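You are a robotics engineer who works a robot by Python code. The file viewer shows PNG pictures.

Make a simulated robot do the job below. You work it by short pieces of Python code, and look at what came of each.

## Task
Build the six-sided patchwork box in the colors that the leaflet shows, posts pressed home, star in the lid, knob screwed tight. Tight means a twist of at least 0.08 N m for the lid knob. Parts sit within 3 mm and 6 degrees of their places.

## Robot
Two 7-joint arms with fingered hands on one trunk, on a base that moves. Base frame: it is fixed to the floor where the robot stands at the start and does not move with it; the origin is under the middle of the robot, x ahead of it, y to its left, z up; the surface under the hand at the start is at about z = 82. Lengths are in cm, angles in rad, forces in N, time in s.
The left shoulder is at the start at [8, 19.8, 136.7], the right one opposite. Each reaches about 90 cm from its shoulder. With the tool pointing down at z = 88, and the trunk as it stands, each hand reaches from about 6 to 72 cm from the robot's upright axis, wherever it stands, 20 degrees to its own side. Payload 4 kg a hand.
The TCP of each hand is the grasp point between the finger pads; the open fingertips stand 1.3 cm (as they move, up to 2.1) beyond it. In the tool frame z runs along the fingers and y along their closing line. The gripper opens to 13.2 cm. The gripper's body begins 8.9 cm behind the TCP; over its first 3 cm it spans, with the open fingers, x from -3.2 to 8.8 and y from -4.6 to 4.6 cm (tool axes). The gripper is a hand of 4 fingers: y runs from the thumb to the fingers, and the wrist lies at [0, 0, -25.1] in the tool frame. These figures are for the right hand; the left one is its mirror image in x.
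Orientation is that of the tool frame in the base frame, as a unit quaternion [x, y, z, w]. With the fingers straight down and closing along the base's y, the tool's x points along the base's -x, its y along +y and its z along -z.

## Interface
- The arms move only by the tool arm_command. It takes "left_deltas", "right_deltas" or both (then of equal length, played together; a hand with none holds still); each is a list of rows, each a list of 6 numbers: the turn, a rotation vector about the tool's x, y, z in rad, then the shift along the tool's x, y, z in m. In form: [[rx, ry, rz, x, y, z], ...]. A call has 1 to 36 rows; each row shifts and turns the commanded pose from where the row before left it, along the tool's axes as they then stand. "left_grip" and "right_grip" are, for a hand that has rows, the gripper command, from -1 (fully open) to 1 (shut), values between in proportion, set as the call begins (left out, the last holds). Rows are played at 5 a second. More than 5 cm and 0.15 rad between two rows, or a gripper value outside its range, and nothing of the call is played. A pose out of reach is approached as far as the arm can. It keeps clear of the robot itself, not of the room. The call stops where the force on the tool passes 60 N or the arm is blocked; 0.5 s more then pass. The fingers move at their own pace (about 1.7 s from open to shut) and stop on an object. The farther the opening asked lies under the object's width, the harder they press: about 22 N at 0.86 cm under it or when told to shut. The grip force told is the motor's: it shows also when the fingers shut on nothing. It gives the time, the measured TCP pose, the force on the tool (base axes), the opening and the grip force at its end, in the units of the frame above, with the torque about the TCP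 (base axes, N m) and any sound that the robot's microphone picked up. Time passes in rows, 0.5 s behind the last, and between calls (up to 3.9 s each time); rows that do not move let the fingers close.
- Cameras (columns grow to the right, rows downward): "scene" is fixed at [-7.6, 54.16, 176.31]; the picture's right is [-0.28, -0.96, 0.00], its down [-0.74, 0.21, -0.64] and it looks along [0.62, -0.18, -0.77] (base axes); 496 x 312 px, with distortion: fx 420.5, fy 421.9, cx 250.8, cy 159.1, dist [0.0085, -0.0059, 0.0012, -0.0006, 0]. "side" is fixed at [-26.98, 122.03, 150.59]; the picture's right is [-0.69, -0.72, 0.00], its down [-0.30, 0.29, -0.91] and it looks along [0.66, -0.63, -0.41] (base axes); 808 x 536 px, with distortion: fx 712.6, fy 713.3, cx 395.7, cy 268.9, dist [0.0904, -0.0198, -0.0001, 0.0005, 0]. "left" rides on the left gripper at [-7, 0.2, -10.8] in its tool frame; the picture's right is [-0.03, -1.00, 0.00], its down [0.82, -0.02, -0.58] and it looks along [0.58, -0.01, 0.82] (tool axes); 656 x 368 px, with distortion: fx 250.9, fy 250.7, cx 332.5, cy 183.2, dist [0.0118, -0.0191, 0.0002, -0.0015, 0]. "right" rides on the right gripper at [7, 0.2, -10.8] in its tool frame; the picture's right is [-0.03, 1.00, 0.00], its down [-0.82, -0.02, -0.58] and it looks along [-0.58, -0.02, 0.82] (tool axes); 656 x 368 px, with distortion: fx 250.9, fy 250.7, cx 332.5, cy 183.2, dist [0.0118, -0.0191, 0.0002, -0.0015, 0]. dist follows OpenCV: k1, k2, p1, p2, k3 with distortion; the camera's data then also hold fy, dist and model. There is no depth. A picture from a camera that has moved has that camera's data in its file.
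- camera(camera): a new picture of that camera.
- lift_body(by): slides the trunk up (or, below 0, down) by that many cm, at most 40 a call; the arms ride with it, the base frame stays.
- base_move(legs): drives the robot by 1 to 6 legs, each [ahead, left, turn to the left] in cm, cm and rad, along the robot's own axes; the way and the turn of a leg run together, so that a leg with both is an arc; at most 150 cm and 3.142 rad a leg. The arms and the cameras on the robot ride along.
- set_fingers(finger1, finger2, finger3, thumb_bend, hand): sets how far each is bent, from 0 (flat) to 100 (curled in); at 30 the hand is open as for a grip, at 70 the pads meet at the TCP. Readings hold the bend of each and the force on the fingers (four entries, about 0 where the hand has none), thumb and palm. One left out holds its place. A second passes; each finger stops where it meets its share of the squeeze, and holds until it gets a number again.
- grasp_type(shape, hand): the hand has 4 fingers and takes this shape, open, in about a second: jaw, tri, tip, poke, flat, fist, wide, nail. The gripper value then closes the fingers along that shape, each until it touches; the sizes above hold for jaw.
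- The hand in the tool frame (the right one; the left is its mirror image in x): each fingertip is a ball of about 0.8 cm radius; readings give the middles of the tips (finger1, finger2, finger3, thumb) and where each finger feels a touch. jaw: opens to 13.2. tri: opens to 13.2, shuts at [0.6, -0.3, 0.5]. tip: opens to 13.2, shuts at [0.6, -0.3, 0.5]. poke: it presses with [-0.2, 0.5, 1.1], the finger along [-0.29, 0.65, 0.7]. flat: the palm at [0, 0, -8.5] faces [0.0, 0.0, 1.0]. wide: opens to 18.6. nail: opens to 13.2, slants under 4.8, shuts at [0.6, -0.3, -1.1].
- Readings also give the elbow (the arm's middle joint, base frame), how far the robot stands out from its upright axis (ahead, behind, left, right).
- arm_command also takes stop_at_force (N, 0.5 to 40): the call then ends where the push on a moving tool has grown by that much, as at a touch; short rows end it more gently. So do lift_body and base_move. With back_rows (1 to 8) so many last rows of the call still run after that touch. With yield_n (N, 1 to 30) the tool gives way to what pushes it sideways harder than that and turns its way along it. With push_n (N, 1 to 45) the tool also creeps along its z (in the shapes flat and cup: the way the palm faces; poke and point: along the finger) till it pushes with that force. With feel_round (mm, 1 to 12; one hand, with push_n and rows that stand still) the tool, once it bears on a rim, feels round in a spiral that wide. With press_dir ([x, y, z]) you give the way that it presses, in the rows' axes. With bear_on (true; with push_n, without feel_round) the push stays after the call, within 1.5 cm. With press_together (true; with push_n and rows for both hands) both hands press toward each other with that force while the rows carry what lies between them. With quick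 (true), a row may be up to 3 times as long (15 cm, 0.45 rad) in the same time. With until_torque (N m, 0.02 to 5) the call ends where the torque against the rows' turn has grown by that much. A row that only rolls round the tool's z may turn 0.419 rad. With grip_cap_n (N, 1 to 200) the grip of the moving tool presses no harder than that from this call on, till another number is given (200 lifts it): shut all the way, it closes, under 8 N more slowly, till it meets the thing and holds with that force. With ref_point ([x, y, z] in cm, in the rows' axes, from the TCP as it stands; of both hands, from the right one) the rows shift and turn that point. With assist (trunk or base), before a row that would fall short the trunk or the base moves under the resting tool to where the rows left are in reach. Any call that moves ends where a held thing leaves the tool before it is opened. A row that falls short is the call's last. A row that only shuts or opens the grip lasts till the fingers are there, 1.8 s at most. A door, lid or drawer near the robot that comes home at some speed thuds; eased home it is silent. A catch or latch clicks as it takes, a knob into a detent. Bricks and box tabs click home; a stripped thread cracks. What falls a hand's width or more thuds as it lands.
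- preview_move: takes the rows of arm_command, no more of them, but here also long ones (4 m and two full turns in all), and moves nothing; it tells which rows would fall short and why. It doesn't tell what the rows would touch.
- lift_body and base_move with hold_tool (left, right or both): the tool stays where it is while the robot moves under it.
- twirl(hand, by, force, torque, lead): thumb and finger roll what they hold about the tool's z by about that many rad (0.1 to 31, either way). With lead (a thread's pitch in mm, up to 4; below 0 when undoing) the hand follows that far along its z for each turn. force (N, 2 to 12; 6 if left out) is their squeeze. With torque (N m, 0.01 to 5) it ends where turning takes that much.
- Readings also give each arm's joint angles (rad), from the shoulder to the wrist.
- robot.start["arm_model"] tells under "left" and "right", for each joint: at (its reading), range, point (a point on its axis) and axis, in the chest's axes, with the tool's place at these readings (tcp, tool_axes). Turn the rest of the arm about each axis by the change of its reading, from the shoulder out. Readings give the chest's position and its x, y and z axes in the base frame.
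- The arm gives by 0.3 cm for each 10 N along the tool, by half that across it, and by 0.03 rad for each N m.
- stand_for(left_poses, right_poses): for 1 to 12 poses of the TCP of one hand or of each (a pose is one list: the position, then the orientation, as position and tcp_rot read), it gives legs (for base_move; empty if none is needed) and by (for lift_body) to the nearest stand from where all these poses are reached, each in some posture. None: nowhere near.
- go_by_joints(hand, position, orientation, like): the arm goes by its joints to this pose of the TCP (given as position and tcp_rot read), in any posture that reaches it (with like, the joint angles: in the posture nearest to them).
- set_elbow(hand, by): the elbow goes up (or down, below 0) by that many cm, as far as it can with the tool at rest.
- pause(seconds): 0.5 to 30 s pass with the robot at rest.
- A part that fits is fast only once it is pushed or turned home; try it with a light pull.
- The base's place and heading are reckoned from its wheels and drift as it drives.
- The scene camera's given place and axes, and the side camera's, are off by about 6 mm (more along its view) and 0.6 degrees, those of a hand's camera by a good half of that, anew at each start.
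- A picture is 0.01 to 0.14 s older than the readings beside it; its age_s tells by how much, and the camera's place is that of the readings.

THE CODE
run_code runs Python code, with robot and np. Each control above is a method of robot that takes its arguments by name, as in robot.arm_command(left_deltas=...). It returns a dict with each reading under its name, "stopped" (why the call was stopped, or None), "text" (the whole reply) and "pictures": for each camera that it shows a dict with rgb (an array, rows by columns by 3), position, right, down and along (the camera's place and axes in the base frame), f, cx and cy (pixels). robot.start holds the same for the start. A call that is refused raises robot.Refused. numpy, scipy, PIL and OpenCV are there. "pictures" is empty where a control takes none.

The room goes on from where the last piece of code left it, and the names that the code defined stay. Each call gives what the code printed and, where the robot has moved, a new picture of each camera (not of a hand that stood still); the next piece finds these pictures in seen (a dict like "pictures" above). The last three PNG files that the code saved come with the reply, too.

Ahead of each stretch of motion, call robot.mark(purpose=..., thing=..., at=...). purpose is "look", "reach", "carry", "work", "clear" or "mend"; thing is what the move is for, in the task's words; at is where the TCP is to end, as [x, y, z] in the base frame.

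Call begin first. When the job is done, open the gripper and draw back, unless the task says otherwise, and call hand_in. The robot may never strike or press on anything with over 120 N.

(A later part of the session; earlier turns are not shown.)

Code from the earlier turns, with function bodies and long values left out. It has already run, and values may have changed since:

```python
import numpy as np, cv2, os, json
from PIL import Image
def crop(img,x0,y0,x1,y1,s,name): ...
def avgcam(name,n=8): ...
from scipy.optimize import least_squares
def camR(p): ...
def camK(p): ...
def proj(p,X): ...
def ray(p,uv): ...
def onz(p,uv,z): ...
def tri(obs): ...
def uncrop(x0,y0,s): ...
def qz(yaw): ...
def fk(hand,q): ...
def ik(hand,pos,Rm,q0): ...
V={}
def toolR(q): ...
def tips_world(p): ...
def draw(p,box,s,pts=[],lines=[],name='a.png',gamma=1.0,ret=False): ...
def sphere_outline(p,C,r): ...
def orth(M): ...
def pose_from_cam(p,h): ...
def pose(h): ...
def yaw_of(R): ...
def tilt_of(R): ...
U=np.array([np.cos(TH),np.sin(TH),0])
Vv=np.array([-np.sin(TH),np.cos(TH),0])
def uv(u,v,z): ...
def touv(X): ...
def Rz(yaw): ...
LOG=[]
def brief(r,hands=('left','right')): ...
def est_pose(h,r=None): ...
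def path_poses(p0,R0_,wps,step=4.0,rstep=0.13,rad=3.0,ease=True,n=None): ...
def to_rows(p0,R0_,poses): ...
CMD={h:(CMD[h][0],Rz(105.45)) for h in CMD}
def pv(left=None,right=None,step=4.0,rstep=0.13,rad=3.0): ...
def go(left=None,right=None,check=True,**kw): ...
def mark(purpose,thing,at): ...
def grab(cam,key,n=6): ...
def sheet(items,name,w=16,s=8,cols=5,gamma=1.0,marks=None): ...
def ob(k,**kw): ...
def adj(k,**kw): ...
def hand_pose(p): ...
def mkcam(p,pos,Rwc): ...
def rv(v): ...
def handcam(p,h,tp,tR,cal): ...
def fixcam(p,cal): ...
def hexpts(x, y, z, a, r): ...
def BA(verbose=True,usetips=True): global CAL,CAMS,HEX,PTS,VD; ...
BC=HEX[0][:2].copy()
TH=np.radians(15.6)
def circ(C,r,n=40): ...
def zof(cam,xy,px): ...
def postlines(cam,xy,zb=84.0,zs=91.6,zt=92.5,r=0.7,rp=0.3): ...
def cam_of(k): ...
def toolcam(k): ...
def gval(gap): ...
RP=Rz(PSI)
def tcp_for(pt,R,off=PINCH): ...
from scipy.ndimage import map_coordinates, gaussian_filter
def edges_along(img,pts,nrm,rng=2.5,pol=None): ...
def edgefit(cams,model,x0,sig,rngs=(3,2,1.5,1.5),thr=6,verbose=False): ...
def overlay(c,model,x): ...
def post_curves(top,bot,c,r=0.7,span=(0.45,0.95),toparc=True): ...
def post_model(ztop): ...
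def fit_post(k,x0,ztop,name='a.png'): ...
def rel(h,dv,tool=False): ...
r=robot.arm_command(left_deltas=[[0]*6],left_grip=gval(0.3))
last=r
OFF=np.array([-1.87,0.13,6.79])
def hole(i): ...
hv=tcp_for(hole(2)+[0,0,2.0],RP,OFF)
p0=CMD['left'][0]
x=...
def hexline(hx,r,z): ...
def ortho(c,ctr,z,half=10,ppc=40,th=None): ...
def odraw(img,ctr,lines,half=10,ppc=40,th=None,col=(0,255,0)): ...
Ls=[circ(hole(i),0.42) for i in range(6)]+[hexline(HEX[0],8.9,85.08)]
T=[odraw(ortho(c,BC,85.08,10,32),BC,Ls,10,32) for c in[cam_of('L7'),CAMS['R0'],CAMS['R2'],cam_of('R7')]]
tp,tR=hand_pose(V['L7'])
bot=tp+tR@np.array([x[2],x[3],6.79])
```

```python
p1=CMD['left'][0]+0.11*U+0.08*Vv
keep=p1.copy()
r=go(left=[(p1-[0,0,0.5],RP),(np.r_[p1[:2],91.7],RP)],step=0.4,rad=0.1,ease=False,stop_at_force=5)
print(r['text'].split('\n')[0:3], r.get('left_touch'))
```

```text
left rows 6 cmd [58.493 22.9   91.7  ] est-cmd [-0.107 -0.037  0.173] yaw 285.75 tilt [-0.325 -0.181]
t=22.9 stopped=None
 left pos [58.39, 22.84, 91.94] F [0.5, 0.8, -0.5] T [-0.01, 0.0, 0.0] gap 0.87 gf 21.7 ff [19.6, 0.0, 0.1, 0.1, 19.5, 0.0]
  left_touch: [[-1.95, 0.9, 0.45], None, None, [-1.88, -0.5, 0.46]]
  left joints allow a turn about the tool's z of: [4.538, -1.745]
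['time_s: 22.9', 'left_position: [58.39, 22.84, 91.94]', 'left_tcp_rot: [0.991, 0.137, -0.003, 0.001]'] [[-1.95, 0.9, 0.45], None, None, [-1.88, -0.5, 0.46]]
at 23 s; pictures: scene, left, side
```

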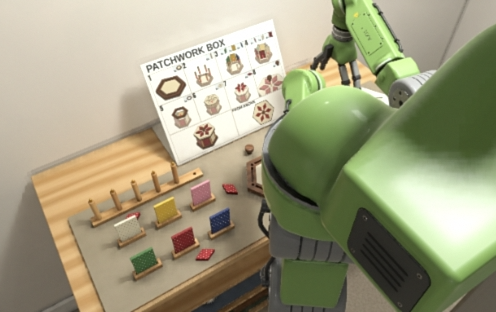

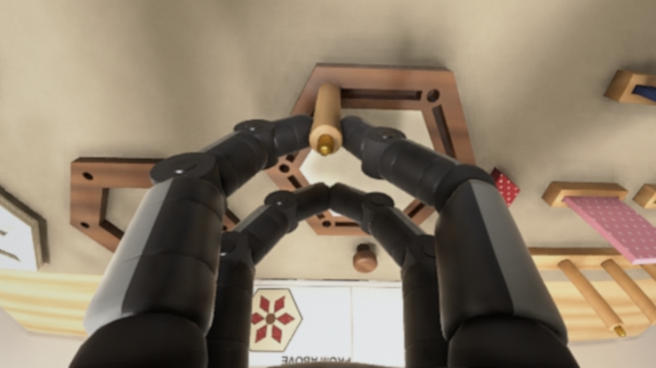

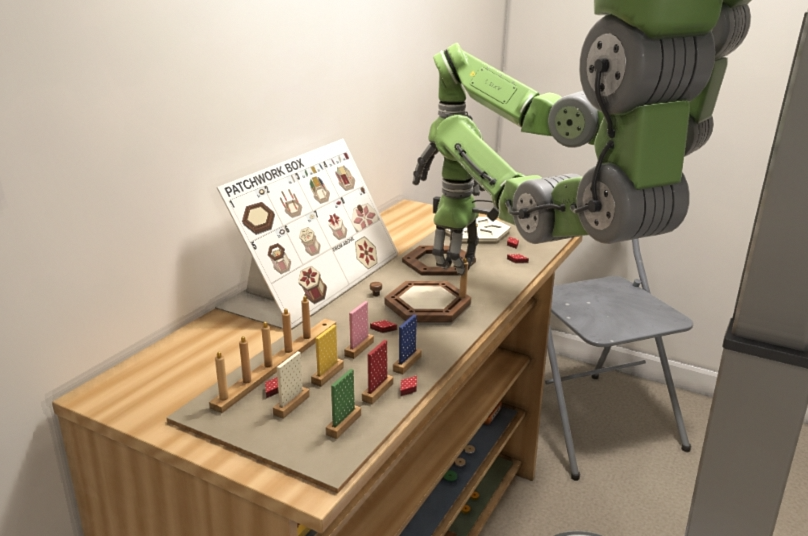

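```python
def still(h,n=3,grip=None,**kw):
    global last
    a={h+'_deltas':[[0.]*6]*n}
    if grip is not None:a[h+'_grip']=grip
    r=robot.arm_command(**a,**kw);last=r;LOG.append(r['text']);return r
mark("work","post",CMD['left'][0])
r=still('left',4,push_n=16)
print(r['text']);print(est_pose('left')[0])
grab('left','L8');grab('side','SD8');grab('right','R8')
x=fit_post('L8',x,-0.68)
for k,n in[('R8','b.png'),('SD8','c.png')]:
    C=cam_of(k);q=proj(C,hole(2))[0]
    draw(C,(q[0]-25,q[1]-35,q[0]+25,q[1]+25),14,[],[proj(C,circ(hole(2),0.7))],name=n)
```

```text
time_s: 23.8
left_position: [58.51, 22.81, 91.46]
left_tcp_rot: [0.991, 0.136, -0.004, 0.003]
left_contact_force: [-2.1, 3.4, 15.0]
left_mean force: [-0.22, 2.1, 9.85]
left_torque: [-0.01, 0.31, -0.09]
left_finger_gap: 0.91
left_finger_force: 22.2
left_shape: tri
left_bend: [68.0, 72.0, 72.0, 68.0]
left_finger forces: [21.9, 0.0, 0.0, 0.0, 25.6, 0.0]
left_fingertips: [[-1.8, 1.33, 0.41], [1.81, 0.47, 0.16], [1.82, -0.48, 0.22], [-1.89, -1.0, 0.45]]
left_touch: [[-1.89, 0.79, 0.4], -, -, [-1.93, -0.49, 0.56]]
left_joint angles: [-0.641, -0.066, 1.037, 0.812, 2.349, 2.238, 1.415]
left_elbow: [29.92, 34.02, 113.86]
right_position: [75.66, 5.45, 101.04]
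right_tcp_rot: [0.798, -0.603, 0.001, -0.001]
right_contact_force: [0.1, -0.1, -0.5]
right_mean force: [0.0, -0.12, -0.37]
right_torque: [0.03, 0.02, 0.0]
right_finger_gap: 13.2
right_finger_force: 0.1
right_shape: jaw
right_bend: [30.0, 30.0, 30.0, 30.0]
right_finger forces: [0.1, 0.0, 0.0, 0.0, 0.1, 0.0]
right_fingertips: [[1.75, 7.42, 0.46], [-1.78, 7.39, 0.48], [-1.82, -7.45, 0.54], [1.86, -7.38, 0.57]]
right_joint angles: [0.187, 0.099, 1.237, 0.559, 2.213, 2.426, -1.121]
right_elbow: [45.28, 2.73, 119.92]
left joints allow a turn about the tool's z of: [4.538, -1.745]
trunk travel left (down, up): [-77.6, 6.4]
robot x, y, heading: [13.8, 18.2, 0.272]
stands out: [64.6, 27.5, 29.3, 38.3]
chest position: [13.97, 18.41, 136.93]
chest axes: [[0.9638, 0.2665, -0.0012], [-0.2665, 0.9638, 0.0001], [0.0012, 0.0002, 1.0]]
heard: snap
[58.483 22.863 91.451]
fit [-1.822  0.143 -1.914  0.067] med res px 0.35
at 24 s; pictures: scene, left, side, a.png, b.png, c.png
```

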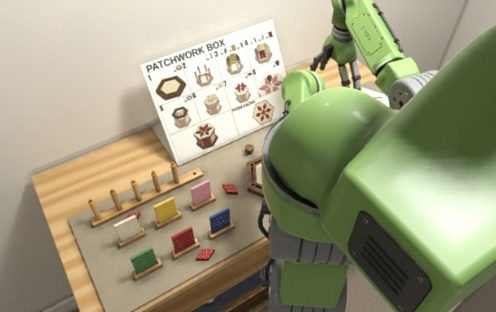

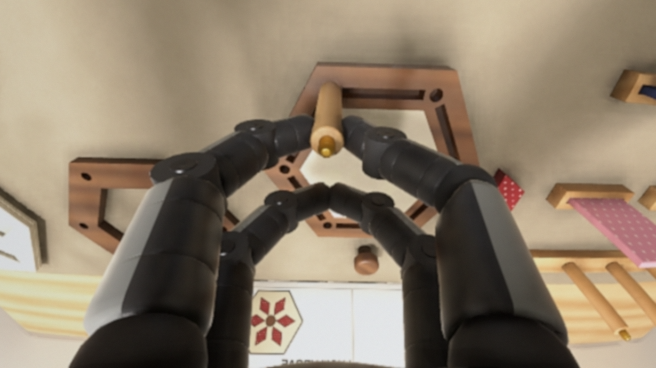

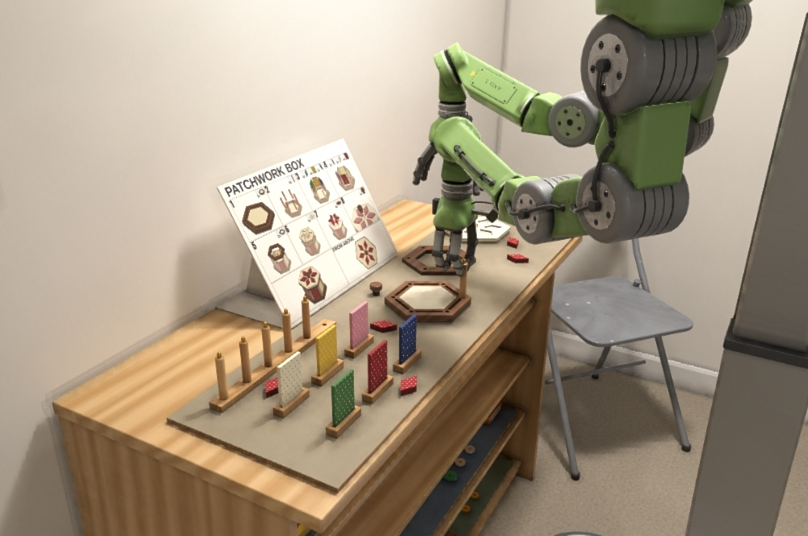

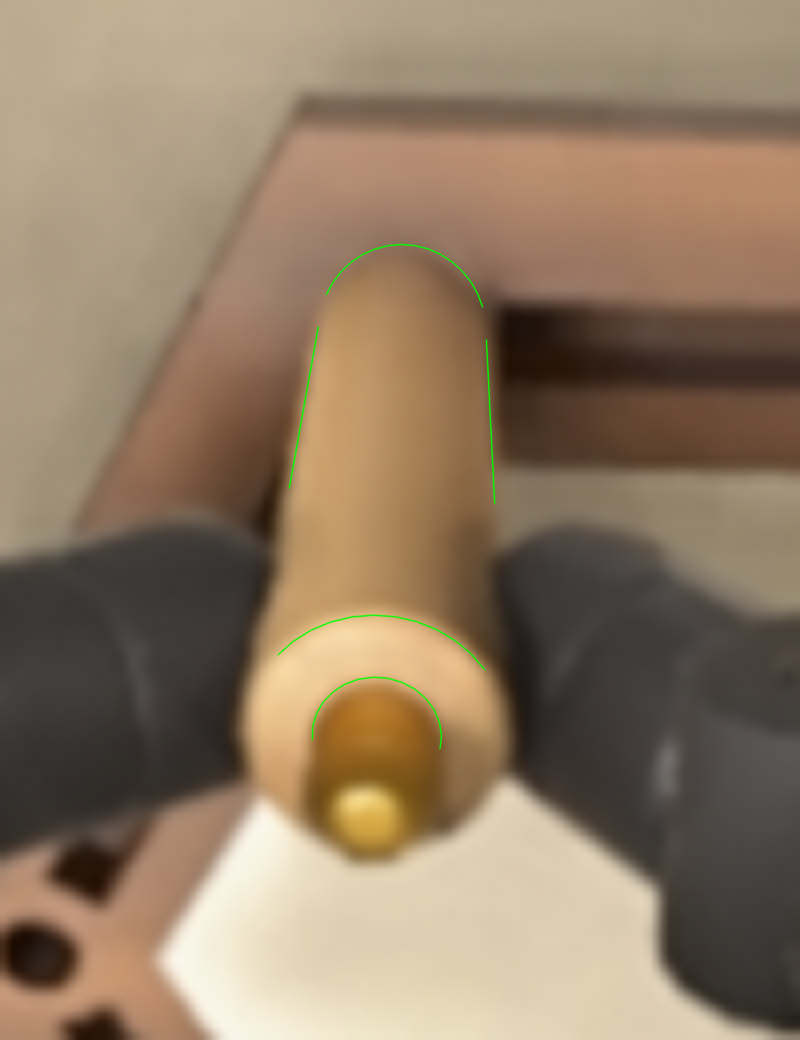

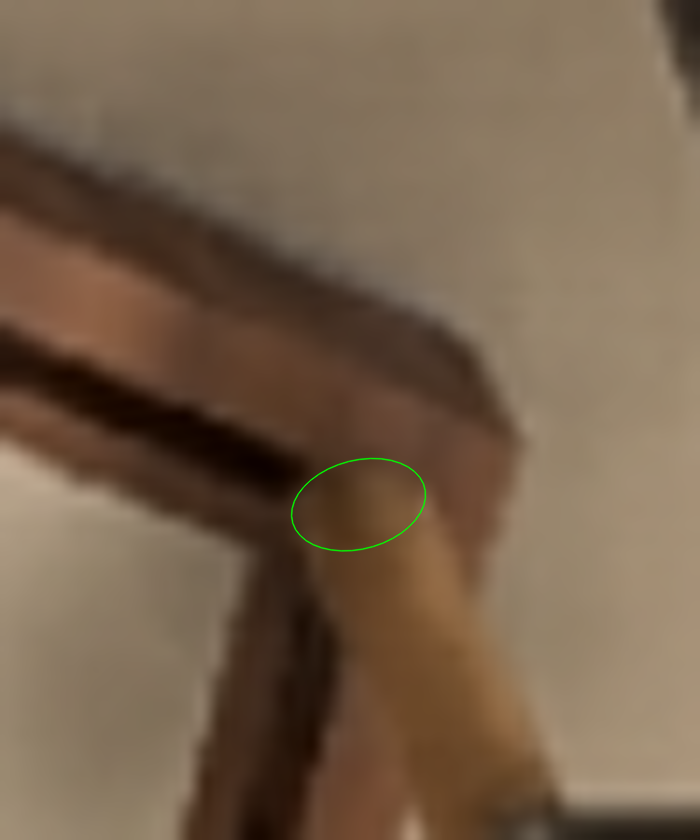

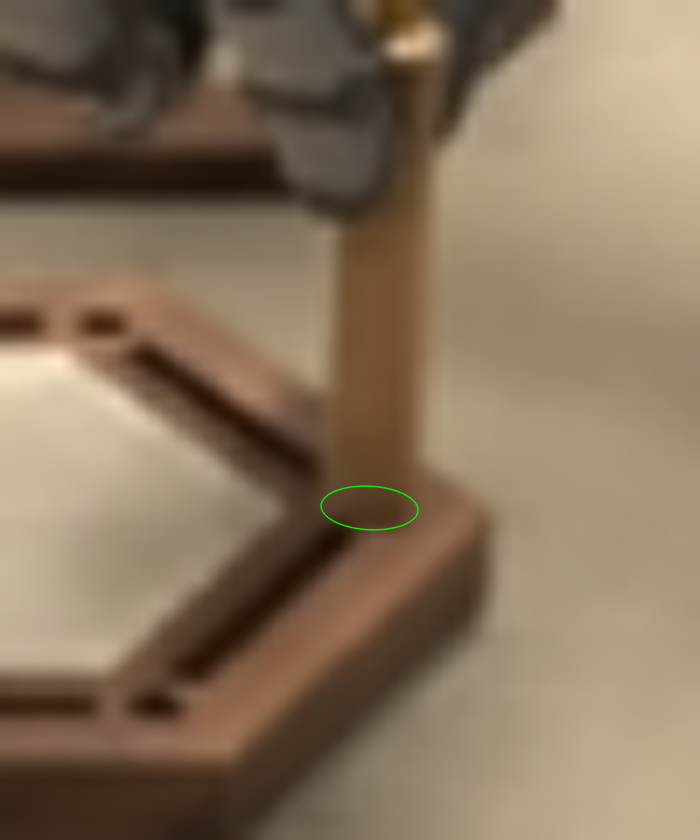

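```python
def nudge(h,dv,tail=2,n=1,grip=None,**kw):
    """relative world shift, in n rows"""
    global last
    p,R=CMD[h];dv=np.array(dv,float)
    a={h+'_deltas':[[0.,0.,0.]+[float(t) for t in R.T@dv/100/n]]*n+[[0.]*6]*tail}
    if grip is not None:a[h+'_grip']=grip
    r=robot.arm_command(**a,**kw);last=r;LOG.append(r['text']);CMD[h]=(p+dv,R)
    print(h,'nudge',dv,'est',est_pose(h)[0],'F',r[h+'_contact_force'],'mean',r.get(h+'_mean force'),'T',r[h+'_torque'],'stop',r['stopped'],r.get('heard',''))
    return r
r=nudge('left',[0,0,0.6],tail=3)
```

```text
left nudge [0.  0.  0.6] est [58.453 22.852 91.48 ] F [0.2, 2.0, 5.7] mean [-0.25, 2.31, 5.52] T [-0.01, 0.07, -0.04] stop None
at 25 s; pictures: scene, side
```

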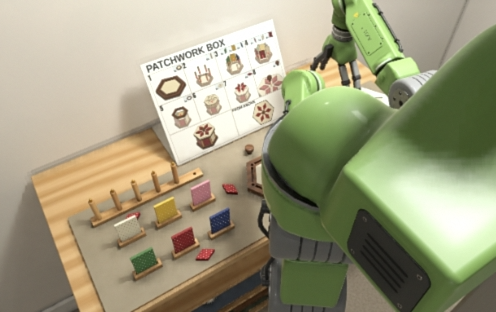

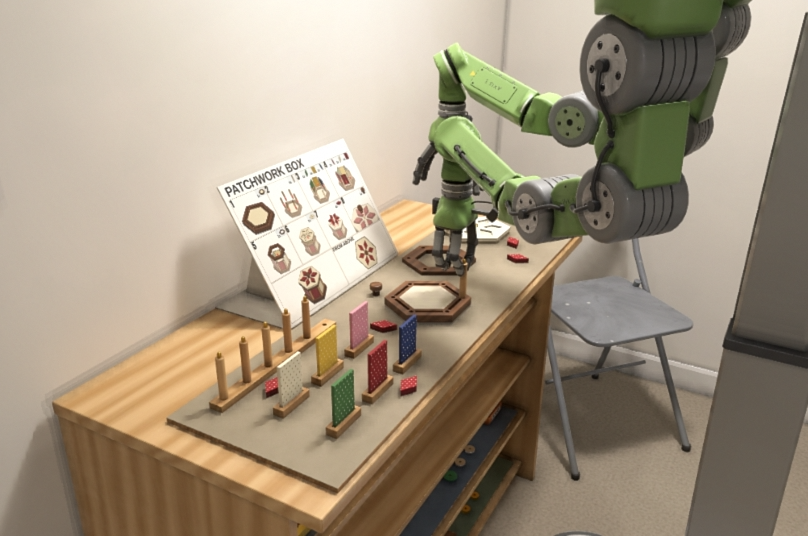

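```python
r=nudge('left',[0,0.02,0.5],tail=3)
```

```text
left nudge [0.   0.02 0.5 ] est [58.378 22.95  91.611] F [2.1, -0.3, -2.7] mean [1.57, 0.73, -2.78] T [0.04, -0.06, 0.06] stop None
at 26 s; pictures: scene, side
```

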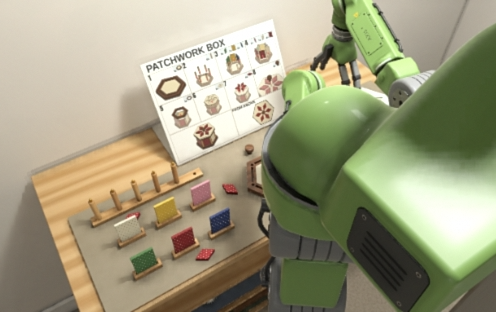

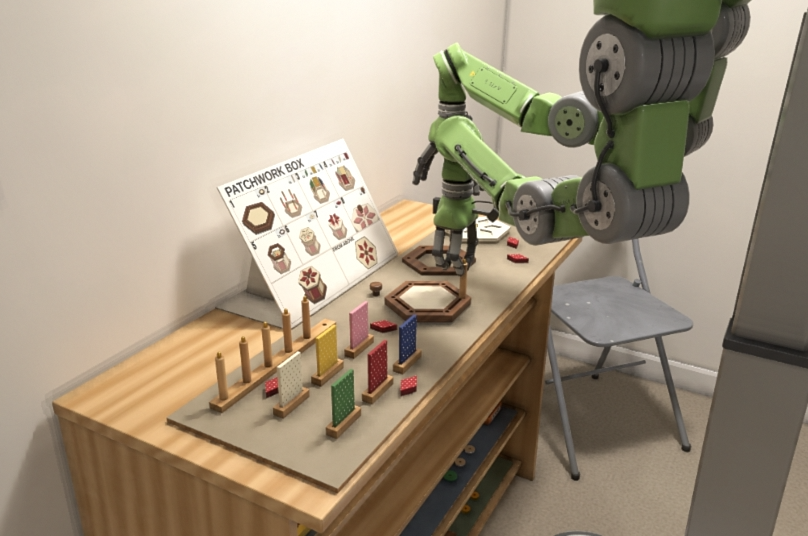

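```python
def fingermask(img,dil=4):
    f=gaussian_filter(img.astype(np.float32),(1,1,0));mx=f.max(2);mn=f.min(2)
    m=(((mx-mn)<0.16*mx+3)&(mx<135)).astype(np.uint8)
    m=cv2.morphologyEx(m,cv2.MORPH_OPEN,np.ones((7,7),np.uint8));m=cv2.morphologyEx(m,cv2.MORPH_CLOSE,np.ones((7,7),np.uint8))
    n,lab=cv2.connectedComponents(m);keep=np.unique(lab[-40:][m[-40:]>0])
    return cv2.dilate(np.isin(lab,keep).astype(np.uint8),cv2.getStructuringElement(cv2.MORPH_ELLIPSE,(2*dil+1,2*dil+1)))
def hullmask(c,solids,m=None,dil=2):
    m2=np.zeros(c['rgb'].shape[:2],np.uint8)
    for S in solids:
        S=np.array(S); 
        if ((S-c['position'])@np.array(c['along'])).min()<2: continue
        q=np.clip(proj(c,S),-3000,3000);cv2.fillConvexPoly(m2,cv2.convexHull(np.round(q).astype(np.int32)),1)
    m2=cv2.dilate(m2,np.ones((2*dil+1,2*dil+1),np.uint8))
    return m2 if m is None else m|m2
def edgefit(cams,model,x0,sig,rngs=(3,2,1.5,1.5),thr=6,verbose=False):
    global EF
    x=np.array(x0,float);x0=x.copy();sig=np.array(sig,float)
    imgs=[gaussian_filter(c['rgb'].astype(np.float32),(0.5,0.5,0)) for c in cams]
    un=lambda m:(m if isinstance(m,tuple) else (m,None))
    for rng in rngs:
        D=[]
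        for c,img in zip(cams,imgs):
            d_=[]
            for m in model(x,c):
                L,pol=un(m);q=proj(c,L);tg=np.gradient(q,axis=0);tg/=np.linalg.norm(tg,axis=1,keepdims=True)+1e-9
                n=np.c_[tg[:,1],-tg[:,0]]
                off,mag=edges_along(img,q,n,rng,pol)
                ok=(mag>thr)&(q[:,0]>2)&(q[:,1]>2)&(q[:,0]<img.shape[1]-3)&(q[:,1]<img.shape[0]-3)
                if 'mask' in c:
                    qi=np.clip(np.round(q).astype(int),0,[img.shape[1]-1,img.shape[0]-1]);ok&=c['mask'][qi[:,1],qi[:,0]]==0
                d_.append((q+off[:,None]*n,n,ok*np.minimum(mag/20,1)**0.5))
            D.append(d_)
        def f(x):
            r=[((proj(c,un(m)[0])-e)*n).sum(1)*w/0.5 for c,d_ in zip(cams,D) for m,(e,n,w) in zip(model(x,c),d_)]
            return np.concatenate(r+[(x-x0)/sig])
        s=least_squares(f,x,loss='cauchy',f_scale=1.0);x=s.x
    W=np.concatenate([w for d_ in D for e,n,w in d_]);rr=s.fun[:len(W)][W>0]
    EF=dict(pts=[np.vstack([e[w>0] for e,n,w in d_]) for d_ in D],n=len(rr),med=0.5*np.median(np.abs(rr)) if len(rr) else 9,sd=np.sqrt(np.diag(np.linalg.pinv(s.jac.T@s.jac))))
    if verbose: print('fit',x,'n',EF['n'],'med res px %.2f'%EF['med'])
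    return x
def seg(a,b,n=12,m=0.06): return np.array(a)+np.linspace(m,1-m,n)[:,None]*(np.array(b)-np.array(a))
def side_frame(hx,i):
    """side i lies between holes i and i+1"""
    q=hexpts(*hx);a,b=q[i],q[(i+1)%6];m=(a+b)/2;t=(b-a)/np.linalg.norm(b-a);n=m-np.array(hx[:3]);n/=np.linalg.norm(n)
    return m,t,n
def base_curves(hx,dims,posts=(),panels=()):
    rh,sw,sl,rc_=dims;out=[];q=hexpts(*hx)
    for i in range(6):
        if i not in posts: out.append(circ(q[i],rh,17)[:-1])
        m,t,n=side_frame(hx,i)
        if i not in panels:
            for s in(1,-1):
                out.append(seg(m+s*n*sw/2-t*sl/2,m+s*n*sw/2+t*sl/2,14))
                out.append(seg(m+s*t*sl/2-n*sw/2,m+s*t*sl/2+n*sw/2,4,0.25))
    w=hexpts(hx[0],hx[1],hx[2],hx[3],rc_)
    for i in range(6): out.append(seg(w[i],w[(i+1)%6],18))
    return out
cams=[dict(CAMS[k]) for k in['R2','R1','L3']]+[cam_of('L7')]
for c in cams:c['mask']=fingermask(c['rgb'])
tp,tR=hand_pose(V['L7'])
cams[-1]['mask']=hullmask(cams[-1],[np.vstack([circ(tp+tR@[-1.87,0.17,z],0.8) for z in(-1.7,7.7)])],cams[-1]['mask'])
for c in cams:
    xx=edgefit([c],lambda x,c:base_curves([x[0],x[1],HEX[0][2],x[2],7.0],x[3:]),[*HEX[0][:2],HEX[0][3],0.42,0.63,5.4,5.85],[.3,.3,.02,.1,.1,.2,.2],verbose=True)
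draw(c,(260,40,480,240),5,EF['pts'][0],name='a.png')
robot.mark(purpose="clear",thing="post",at=[58.4,22.9,96.0])
CMD['left']=(np.r_[CMD['left'][0][:2],91.7],RP)
RACKOFF=np.array([0.13,-0.04,0])
g=tcp_for([*PTS['pin5'][:2],90.3],RP)+RACKOFF
p0=CMD['left'][0]
go(left=[(np.r_[p0[:2],94.0],RP)],lgrip=gval(2.5),head=2,step=2.0,ease=False,quiet=True)
mark("reach","post",g)
go(left=[(np.r_[p0[:2],97.0],RP),(np.r_[g[:2],97],RP),(np.r_[g[:2],94.5],RP)],rad=2.5,tail=1)
grab('left','L9')
```

```text
fit [61.543 27.196  0.272  0.433  0.662  5.41   5.809] n 178 med res px 0.09
fit [61.544 27.194  0.272  0.431  0.67   5.404  5.804] n 82 med res px 0.12
fit [61.555 27.186  0.273  0.396  0.634  5.352  5.813] n 59 med res px 0.05
fit [61.495 27.278  0.272  0.419  0.649  5.379  5.829] n 196 med res px 0.14
left rows 11 cmd [68.999 54.153 94.5  ] est-cmd [-0.005  0.026  0.064] yaw 285.73 tilt [-0.076 -0.147]
t=30.5 stopped=None
 left pos [68.99, 54.11, 94.56] F [0.0, -0.6, 0.2] T [0.02, 0.01, 0.01] gap 2.53 gf 0.2 ff [0.0, 0.1, 0.1, 0.0, 0.1, 0.0]
  left joints allow a turn about the tool's z of: [3.84, -2.269]
at 30 s; pictures: scene, left, side, a.png
```

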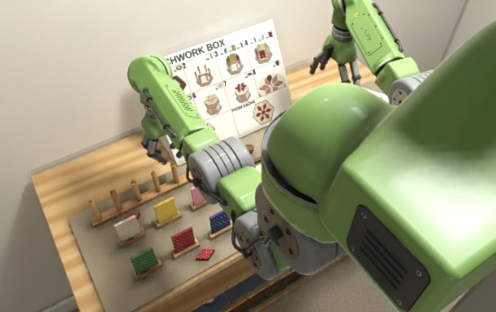

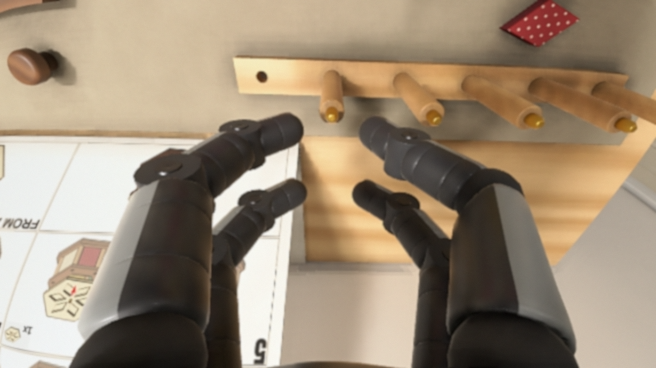

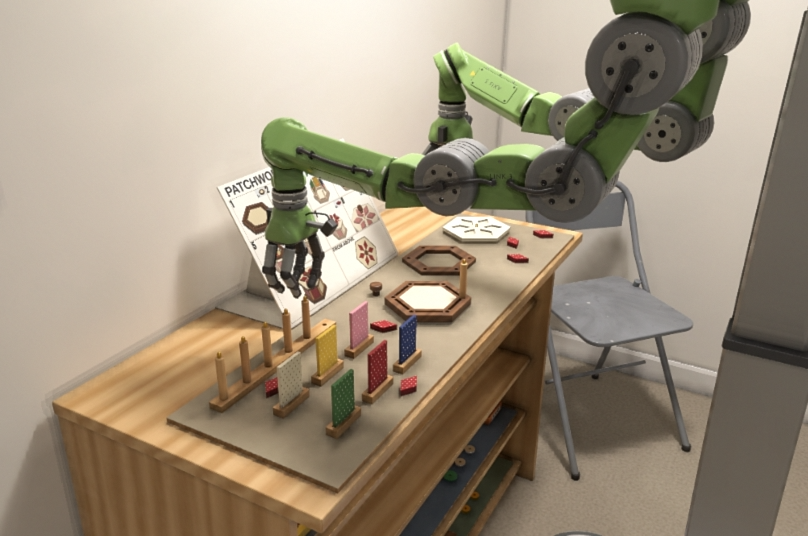

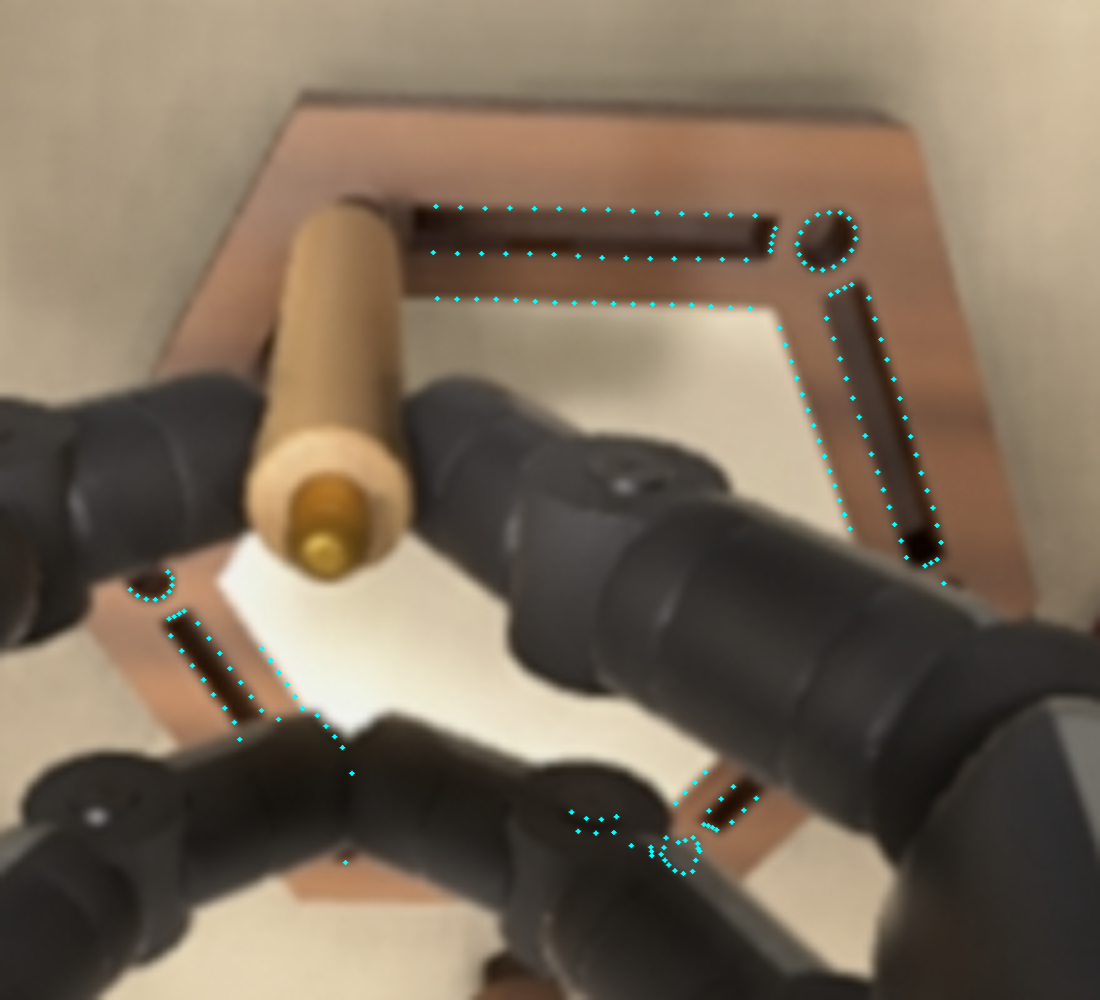

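```python
DIMS=(0.425,0.66,5.4,5.81)
def fingermask(img,dil=4):
    f=gaussian_filter(img.astype(np.float32),(1,1,0));mx=f.max(2);mn=f.min(2)
    m=((((mx-mn)<0.16*mx+3)&(mx<135))|((mx<85)&((mx-mn)<0.33*mx+3))).astype(np.uint8)
    m=cv2.morphologyEx(m,cv2.MORPH_OPEN,np.ones((7,7),np.uint8));m=cv2.morphologyEx(m,cv2.MORPH_CLOSE,np.ones((7,7),np.uint8))
    n,lab=cv2.connectedComponents(m);keep=np.unique(lab[-40:][m[-40:]>0])
    return cv2.dilate(np.isin(lab,keep).astype(np.uint8),cv2.getStructuringElement(cv2.MORPH_ELLIPSE,(2*dil+1,2*dil+1)))
NV=[100]
def shot(cam):
    NV[0]+=1;k='%s%d'%(cam[0].upper() if cam in('left','right') else cam,NV[0]);grab(cam,k,4);return k
def see_rack_post(k,i,name=None):
    c=cam_of(k);xy=PTS['pin%d'%i][:2]
    m=lambda x,c:post_curves(np.array([x[0],x[1],91.5]),np.array([x[0],x[1],84.03]),c,span=(0.15,0.95))
    x=edgefit([c],m,xy,[.3,.3],rngs=(2.5,1.5,1.5),verbose=True)
    if name:
        q=proj(c,np.r_[x,88])[0];draw(c,(q[0]-40,q[1]-50,q[0]+40,q[1]+50),7,[],overlay(c,m,x),name=name)
    return x
def pick_post(i,k):
    xy=see_rack_post(k,i,'a.png');tp,tR=hand_pose(V[k])
    want=tcp_for([*xy,90.3],tR,np.array([-1.82,0.1,0.5]));dl=want-tp;print('post',i,'seen-model',xy-PTS['pin%d'%i][:2],'move',dl)
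    assert np.abs(dl[:2]).max()<0.5
    p=CMD['left'][0];g=p+dl
    go(left=[(np.r_[g[:2],p[2]-1.2],RP),(g,RP)],step=1.8,rad=0.5,tail=1,quiet=True)
    k=shot('left');xy=see_rack_post(k,i);tp,tR=hand_pose(V[k])
    a=tR.T@(np.r_[xy,91.5]-tp);print('post top in tool',a,'F',last['left_contact_force'])
    if np.hypot(a[0]+1.82,a[1]-0.1)>0.17:
        go(left=[rel('left',[a[0]+1.82,a[1]-0.1,0],True)],quiet=True,check=False)
    r=still('left',1,grip=1.0)
    print('gap',r['left_finger_gap'],r['left_finger forces'],r['left_touch'],r['left_contact_force'])
    return a[2]
ztop=pick_post(5,'L9')
k=shot('left');x=fit_post(k,[-1.85,0.15,-1.85,0.1],ztop,'b.png')
```

```text
fit [67.245 53.74 ] n 68 med res px 0.36
post 5 seen-model [0.09  0.026] move [-0.024  0.152 -3.768]
fit [67.187 53.749] n 67 med res px 0.23
post top in tool [-1.838  0.097 -0.868] F [-0.4, -0.3, 0.6]
gap 0.71 [0.4, 0.0, 0.0, 0.0, 0.4, 0.0] [[-2.06, 0.55, 0.48], None, None, [-1.89, -0.7, 0.65]] [-0.2, -0.2, 0.9]
fit [-1.887 -0.145 -1.867  0.077] n 68 med res px 0.24
at 33 s; pictures: scene, left, side, a.png, b.png
```

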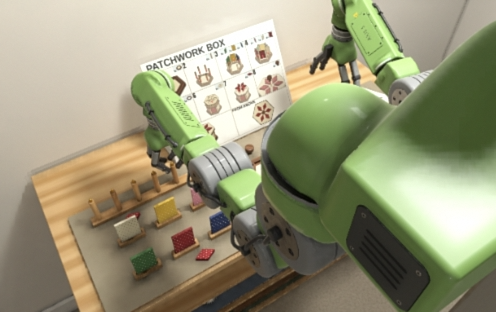

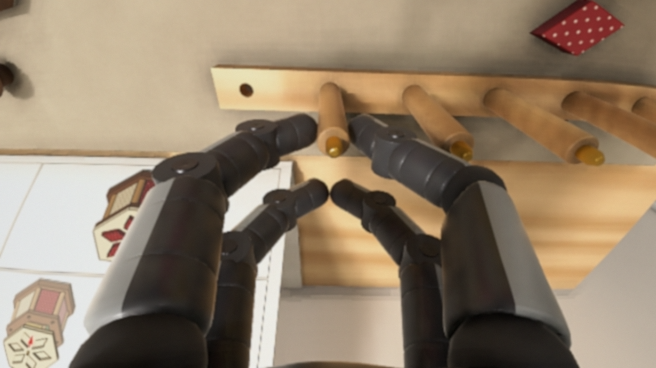

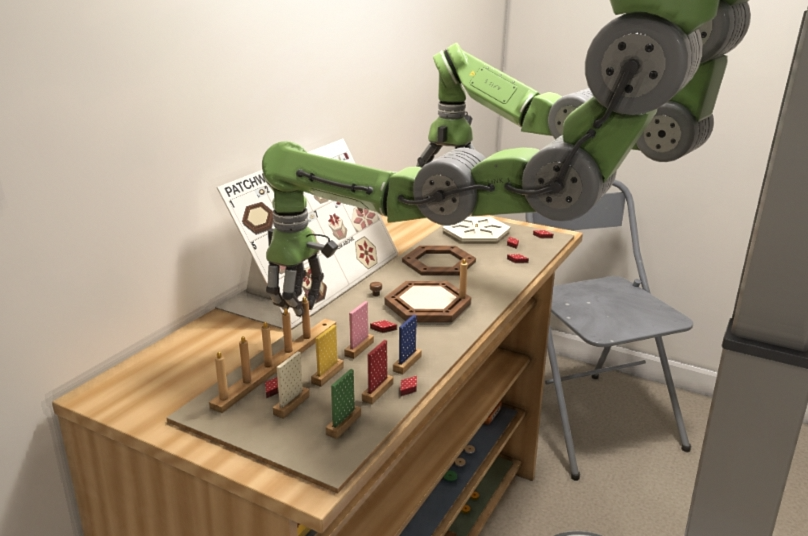

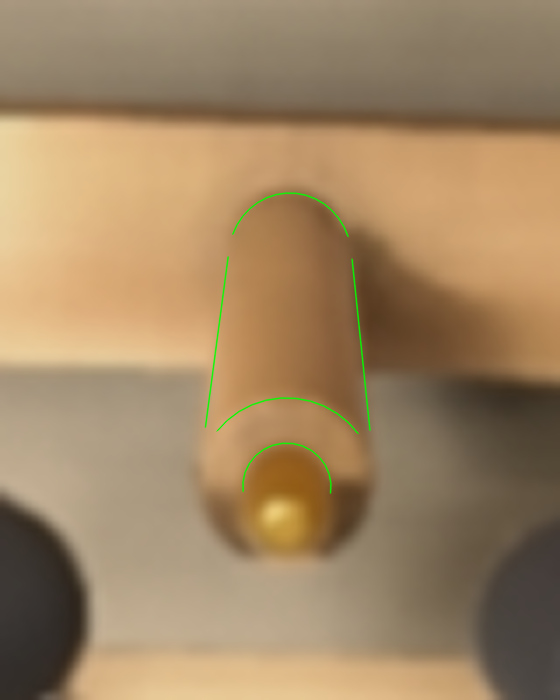

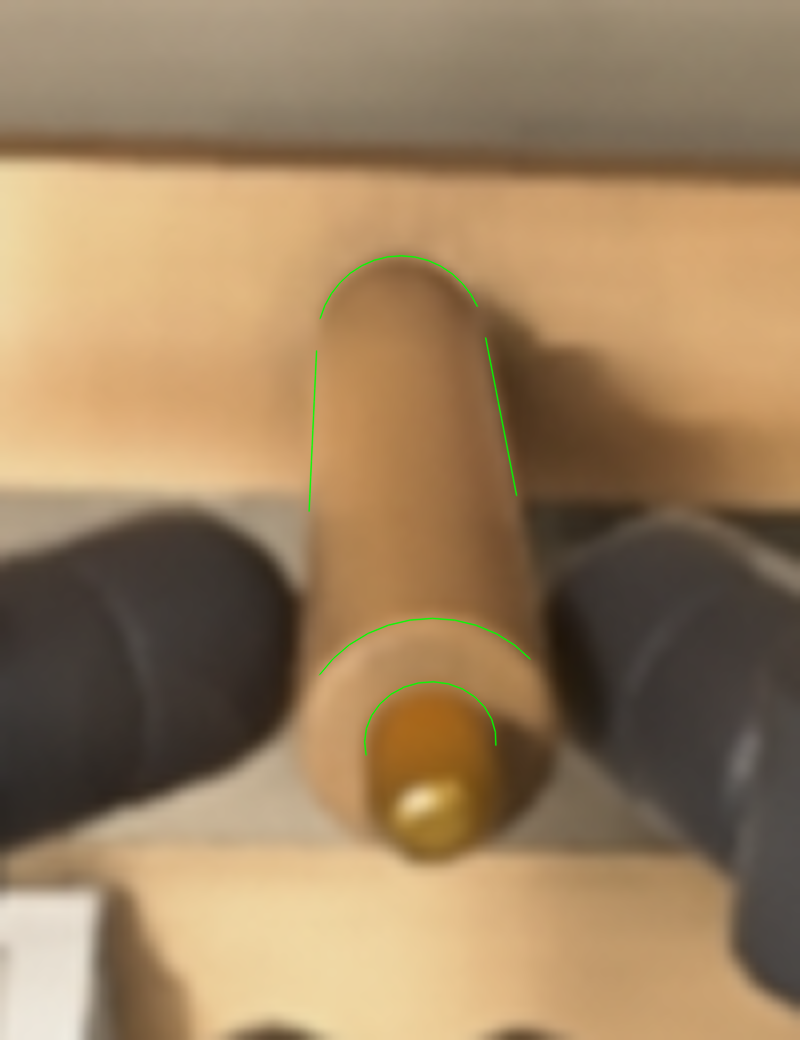

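```python
r=still('left',3,grip=1.0)
print('gap',r['left_finger_gap'],r['left_finger forces'],r['left_touch'],r['left_contact_force'])
k=shot('left');x=fit_post(k,[-1.85,0.1,-1.85,0.1],ztop,'b.png')
```

```text
gap 0.59 [11.2, 0.0, 0.0, 0.0, 11.2, 0.0] [[-1.86, 0.56, 0.49], None, None, [-1.88, -0.66, 0.55]] [-0.7, -0.5, 0.7]
fit [-1.898 -0.1   -1.899  0.057] n 66 med res px 0.28
at 34 s; pictures: scene, side, b.png
```

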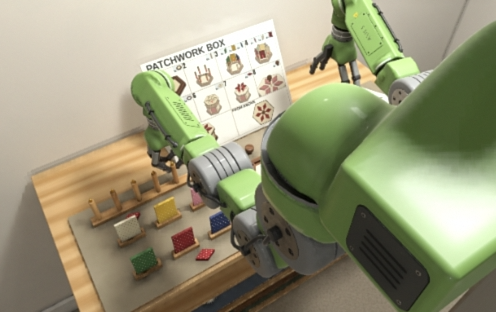

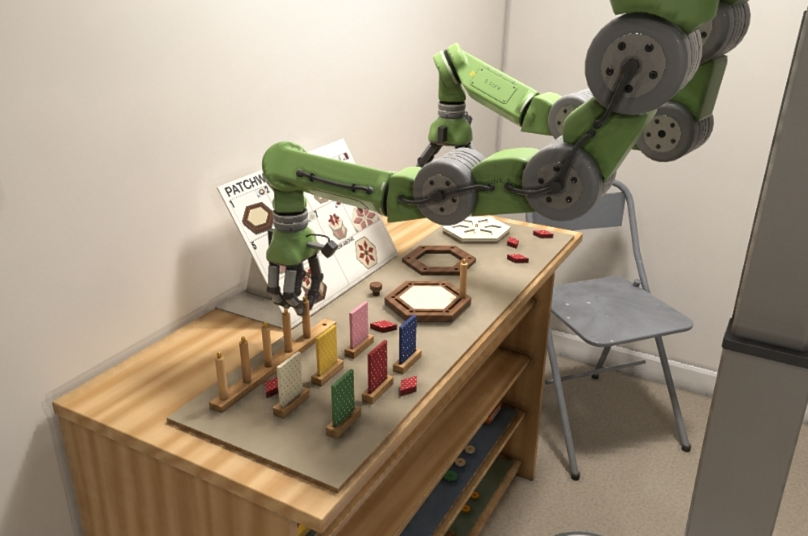

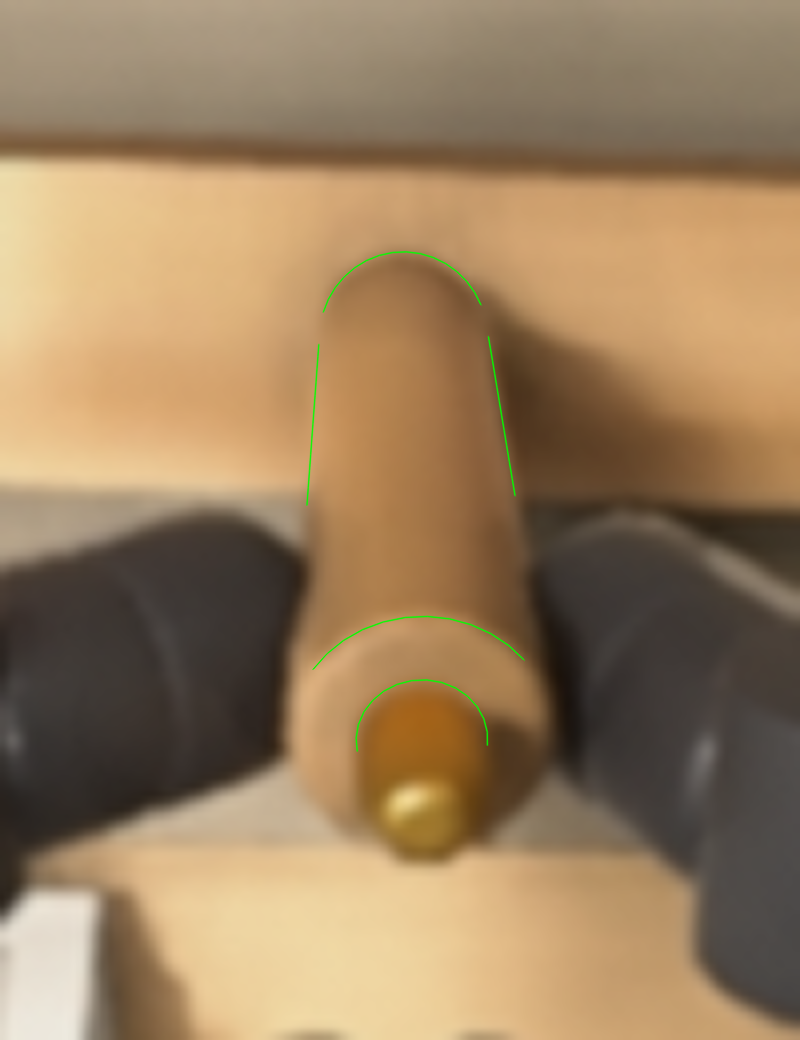

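```python
PLACED=[2]
def post_solid(xy,z0=85.08,z1=93.5,r=0.75): return np.vstack([circ([xy[0],xy[1],z],r,12) for z in(z0,z1)])
def see_base(k,extra=[],panels=(),name=None):
    c=cam_of(k);hx=HEX[0]
    c['mask']=hullmask(c,[post_solid(hole(i)) for i in PLACED]+extra,fingermask(c['rgb']))
    m=lambda x,c:base_curves([x[0],x[1],hx[2],x[2],7.0],DIMS,PLACED,panels)
    x=edgefit([c],m,[hx[0],hx[1],hx[3]],[.3,.3,.02],rngs=(3,2,1.5))
    print('base seen-model',x[:2]-hx[:2],'dyaw %.2f'%np.degrees(x[2]-hx[3]),'n',EF['n'],'med %.2f'%EF['med'])
    if name: draw(c,(180,0,500,260),4,EF['pts'][0],name=name)
    return np.array([x[0],x[1],hx[2],x[2],7.0])
def carry_post(hi,x,ztop):
    off=np.array([x[2],x[3],ztop+7.47]);hv=tcp_for(hole(hi)+[0,0,1.7],RP,off);p0=CMD['left'][0]
    mark("carry","post",hv)
    go(left=[(p0+[0,0,1.5],RP),(p0+[0,0,5.0],RP),(hv+[0,0,2.0],RP),(hv,RP)],rad=2.0,step=3.5,tail=1,quiet=True)
    print('gap',last['left_finger_gap'],last['left_finger forces'],last['left_touch'])
    return measure_post(hi,x,ztop)
def measure_post(hi,x,ztop):
    k=shot('left');x=fit_post(k,x,ztop,'b.png');tp,tR=hand_pose(V[k])
    top=tp+tR@[x[0],x[1],ztop];bot=tp+tR@[x[2],x[3],ztop+7.47];ax=(bot-top)/7.47
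    hx=see_base(k,[np.vstack([circ(top-ax,0.8),circ(bot+ax,0.8)])],name='a.png')
    tip=bot+0.7*ax;err=hexpts(*hx)[hi]-tip
    print('tilt deg',np.degrees(ax[:2]),'peg->hole',err,'est-cmd',tp-CMD['left'][0])
    return x,err,ax,tip
x,err,ax,tip=carry_post(1,x,ztop)
```

```text
gap 0.61 [19.6, 0.0, 0.1, 0.1, 19.5, 0.1] [[-1.89, 0.68, 0.51], None, None, [-1.95, -0.7, 0.52]]
fit [-1.89  -0.073 -1.897  0.034] n 68 med res px 0.28
base seen-model [-0.177  0.002] dyaw -0.18 n 182 med 0.18
tilt deg [-0.066 -0.967] peg->hole [-0.132 -0.022 -0.923] est-cmd [-0.038  0.039 -0.086]
at 37 s; pictures: scene, left, side, b.png, a.png
```

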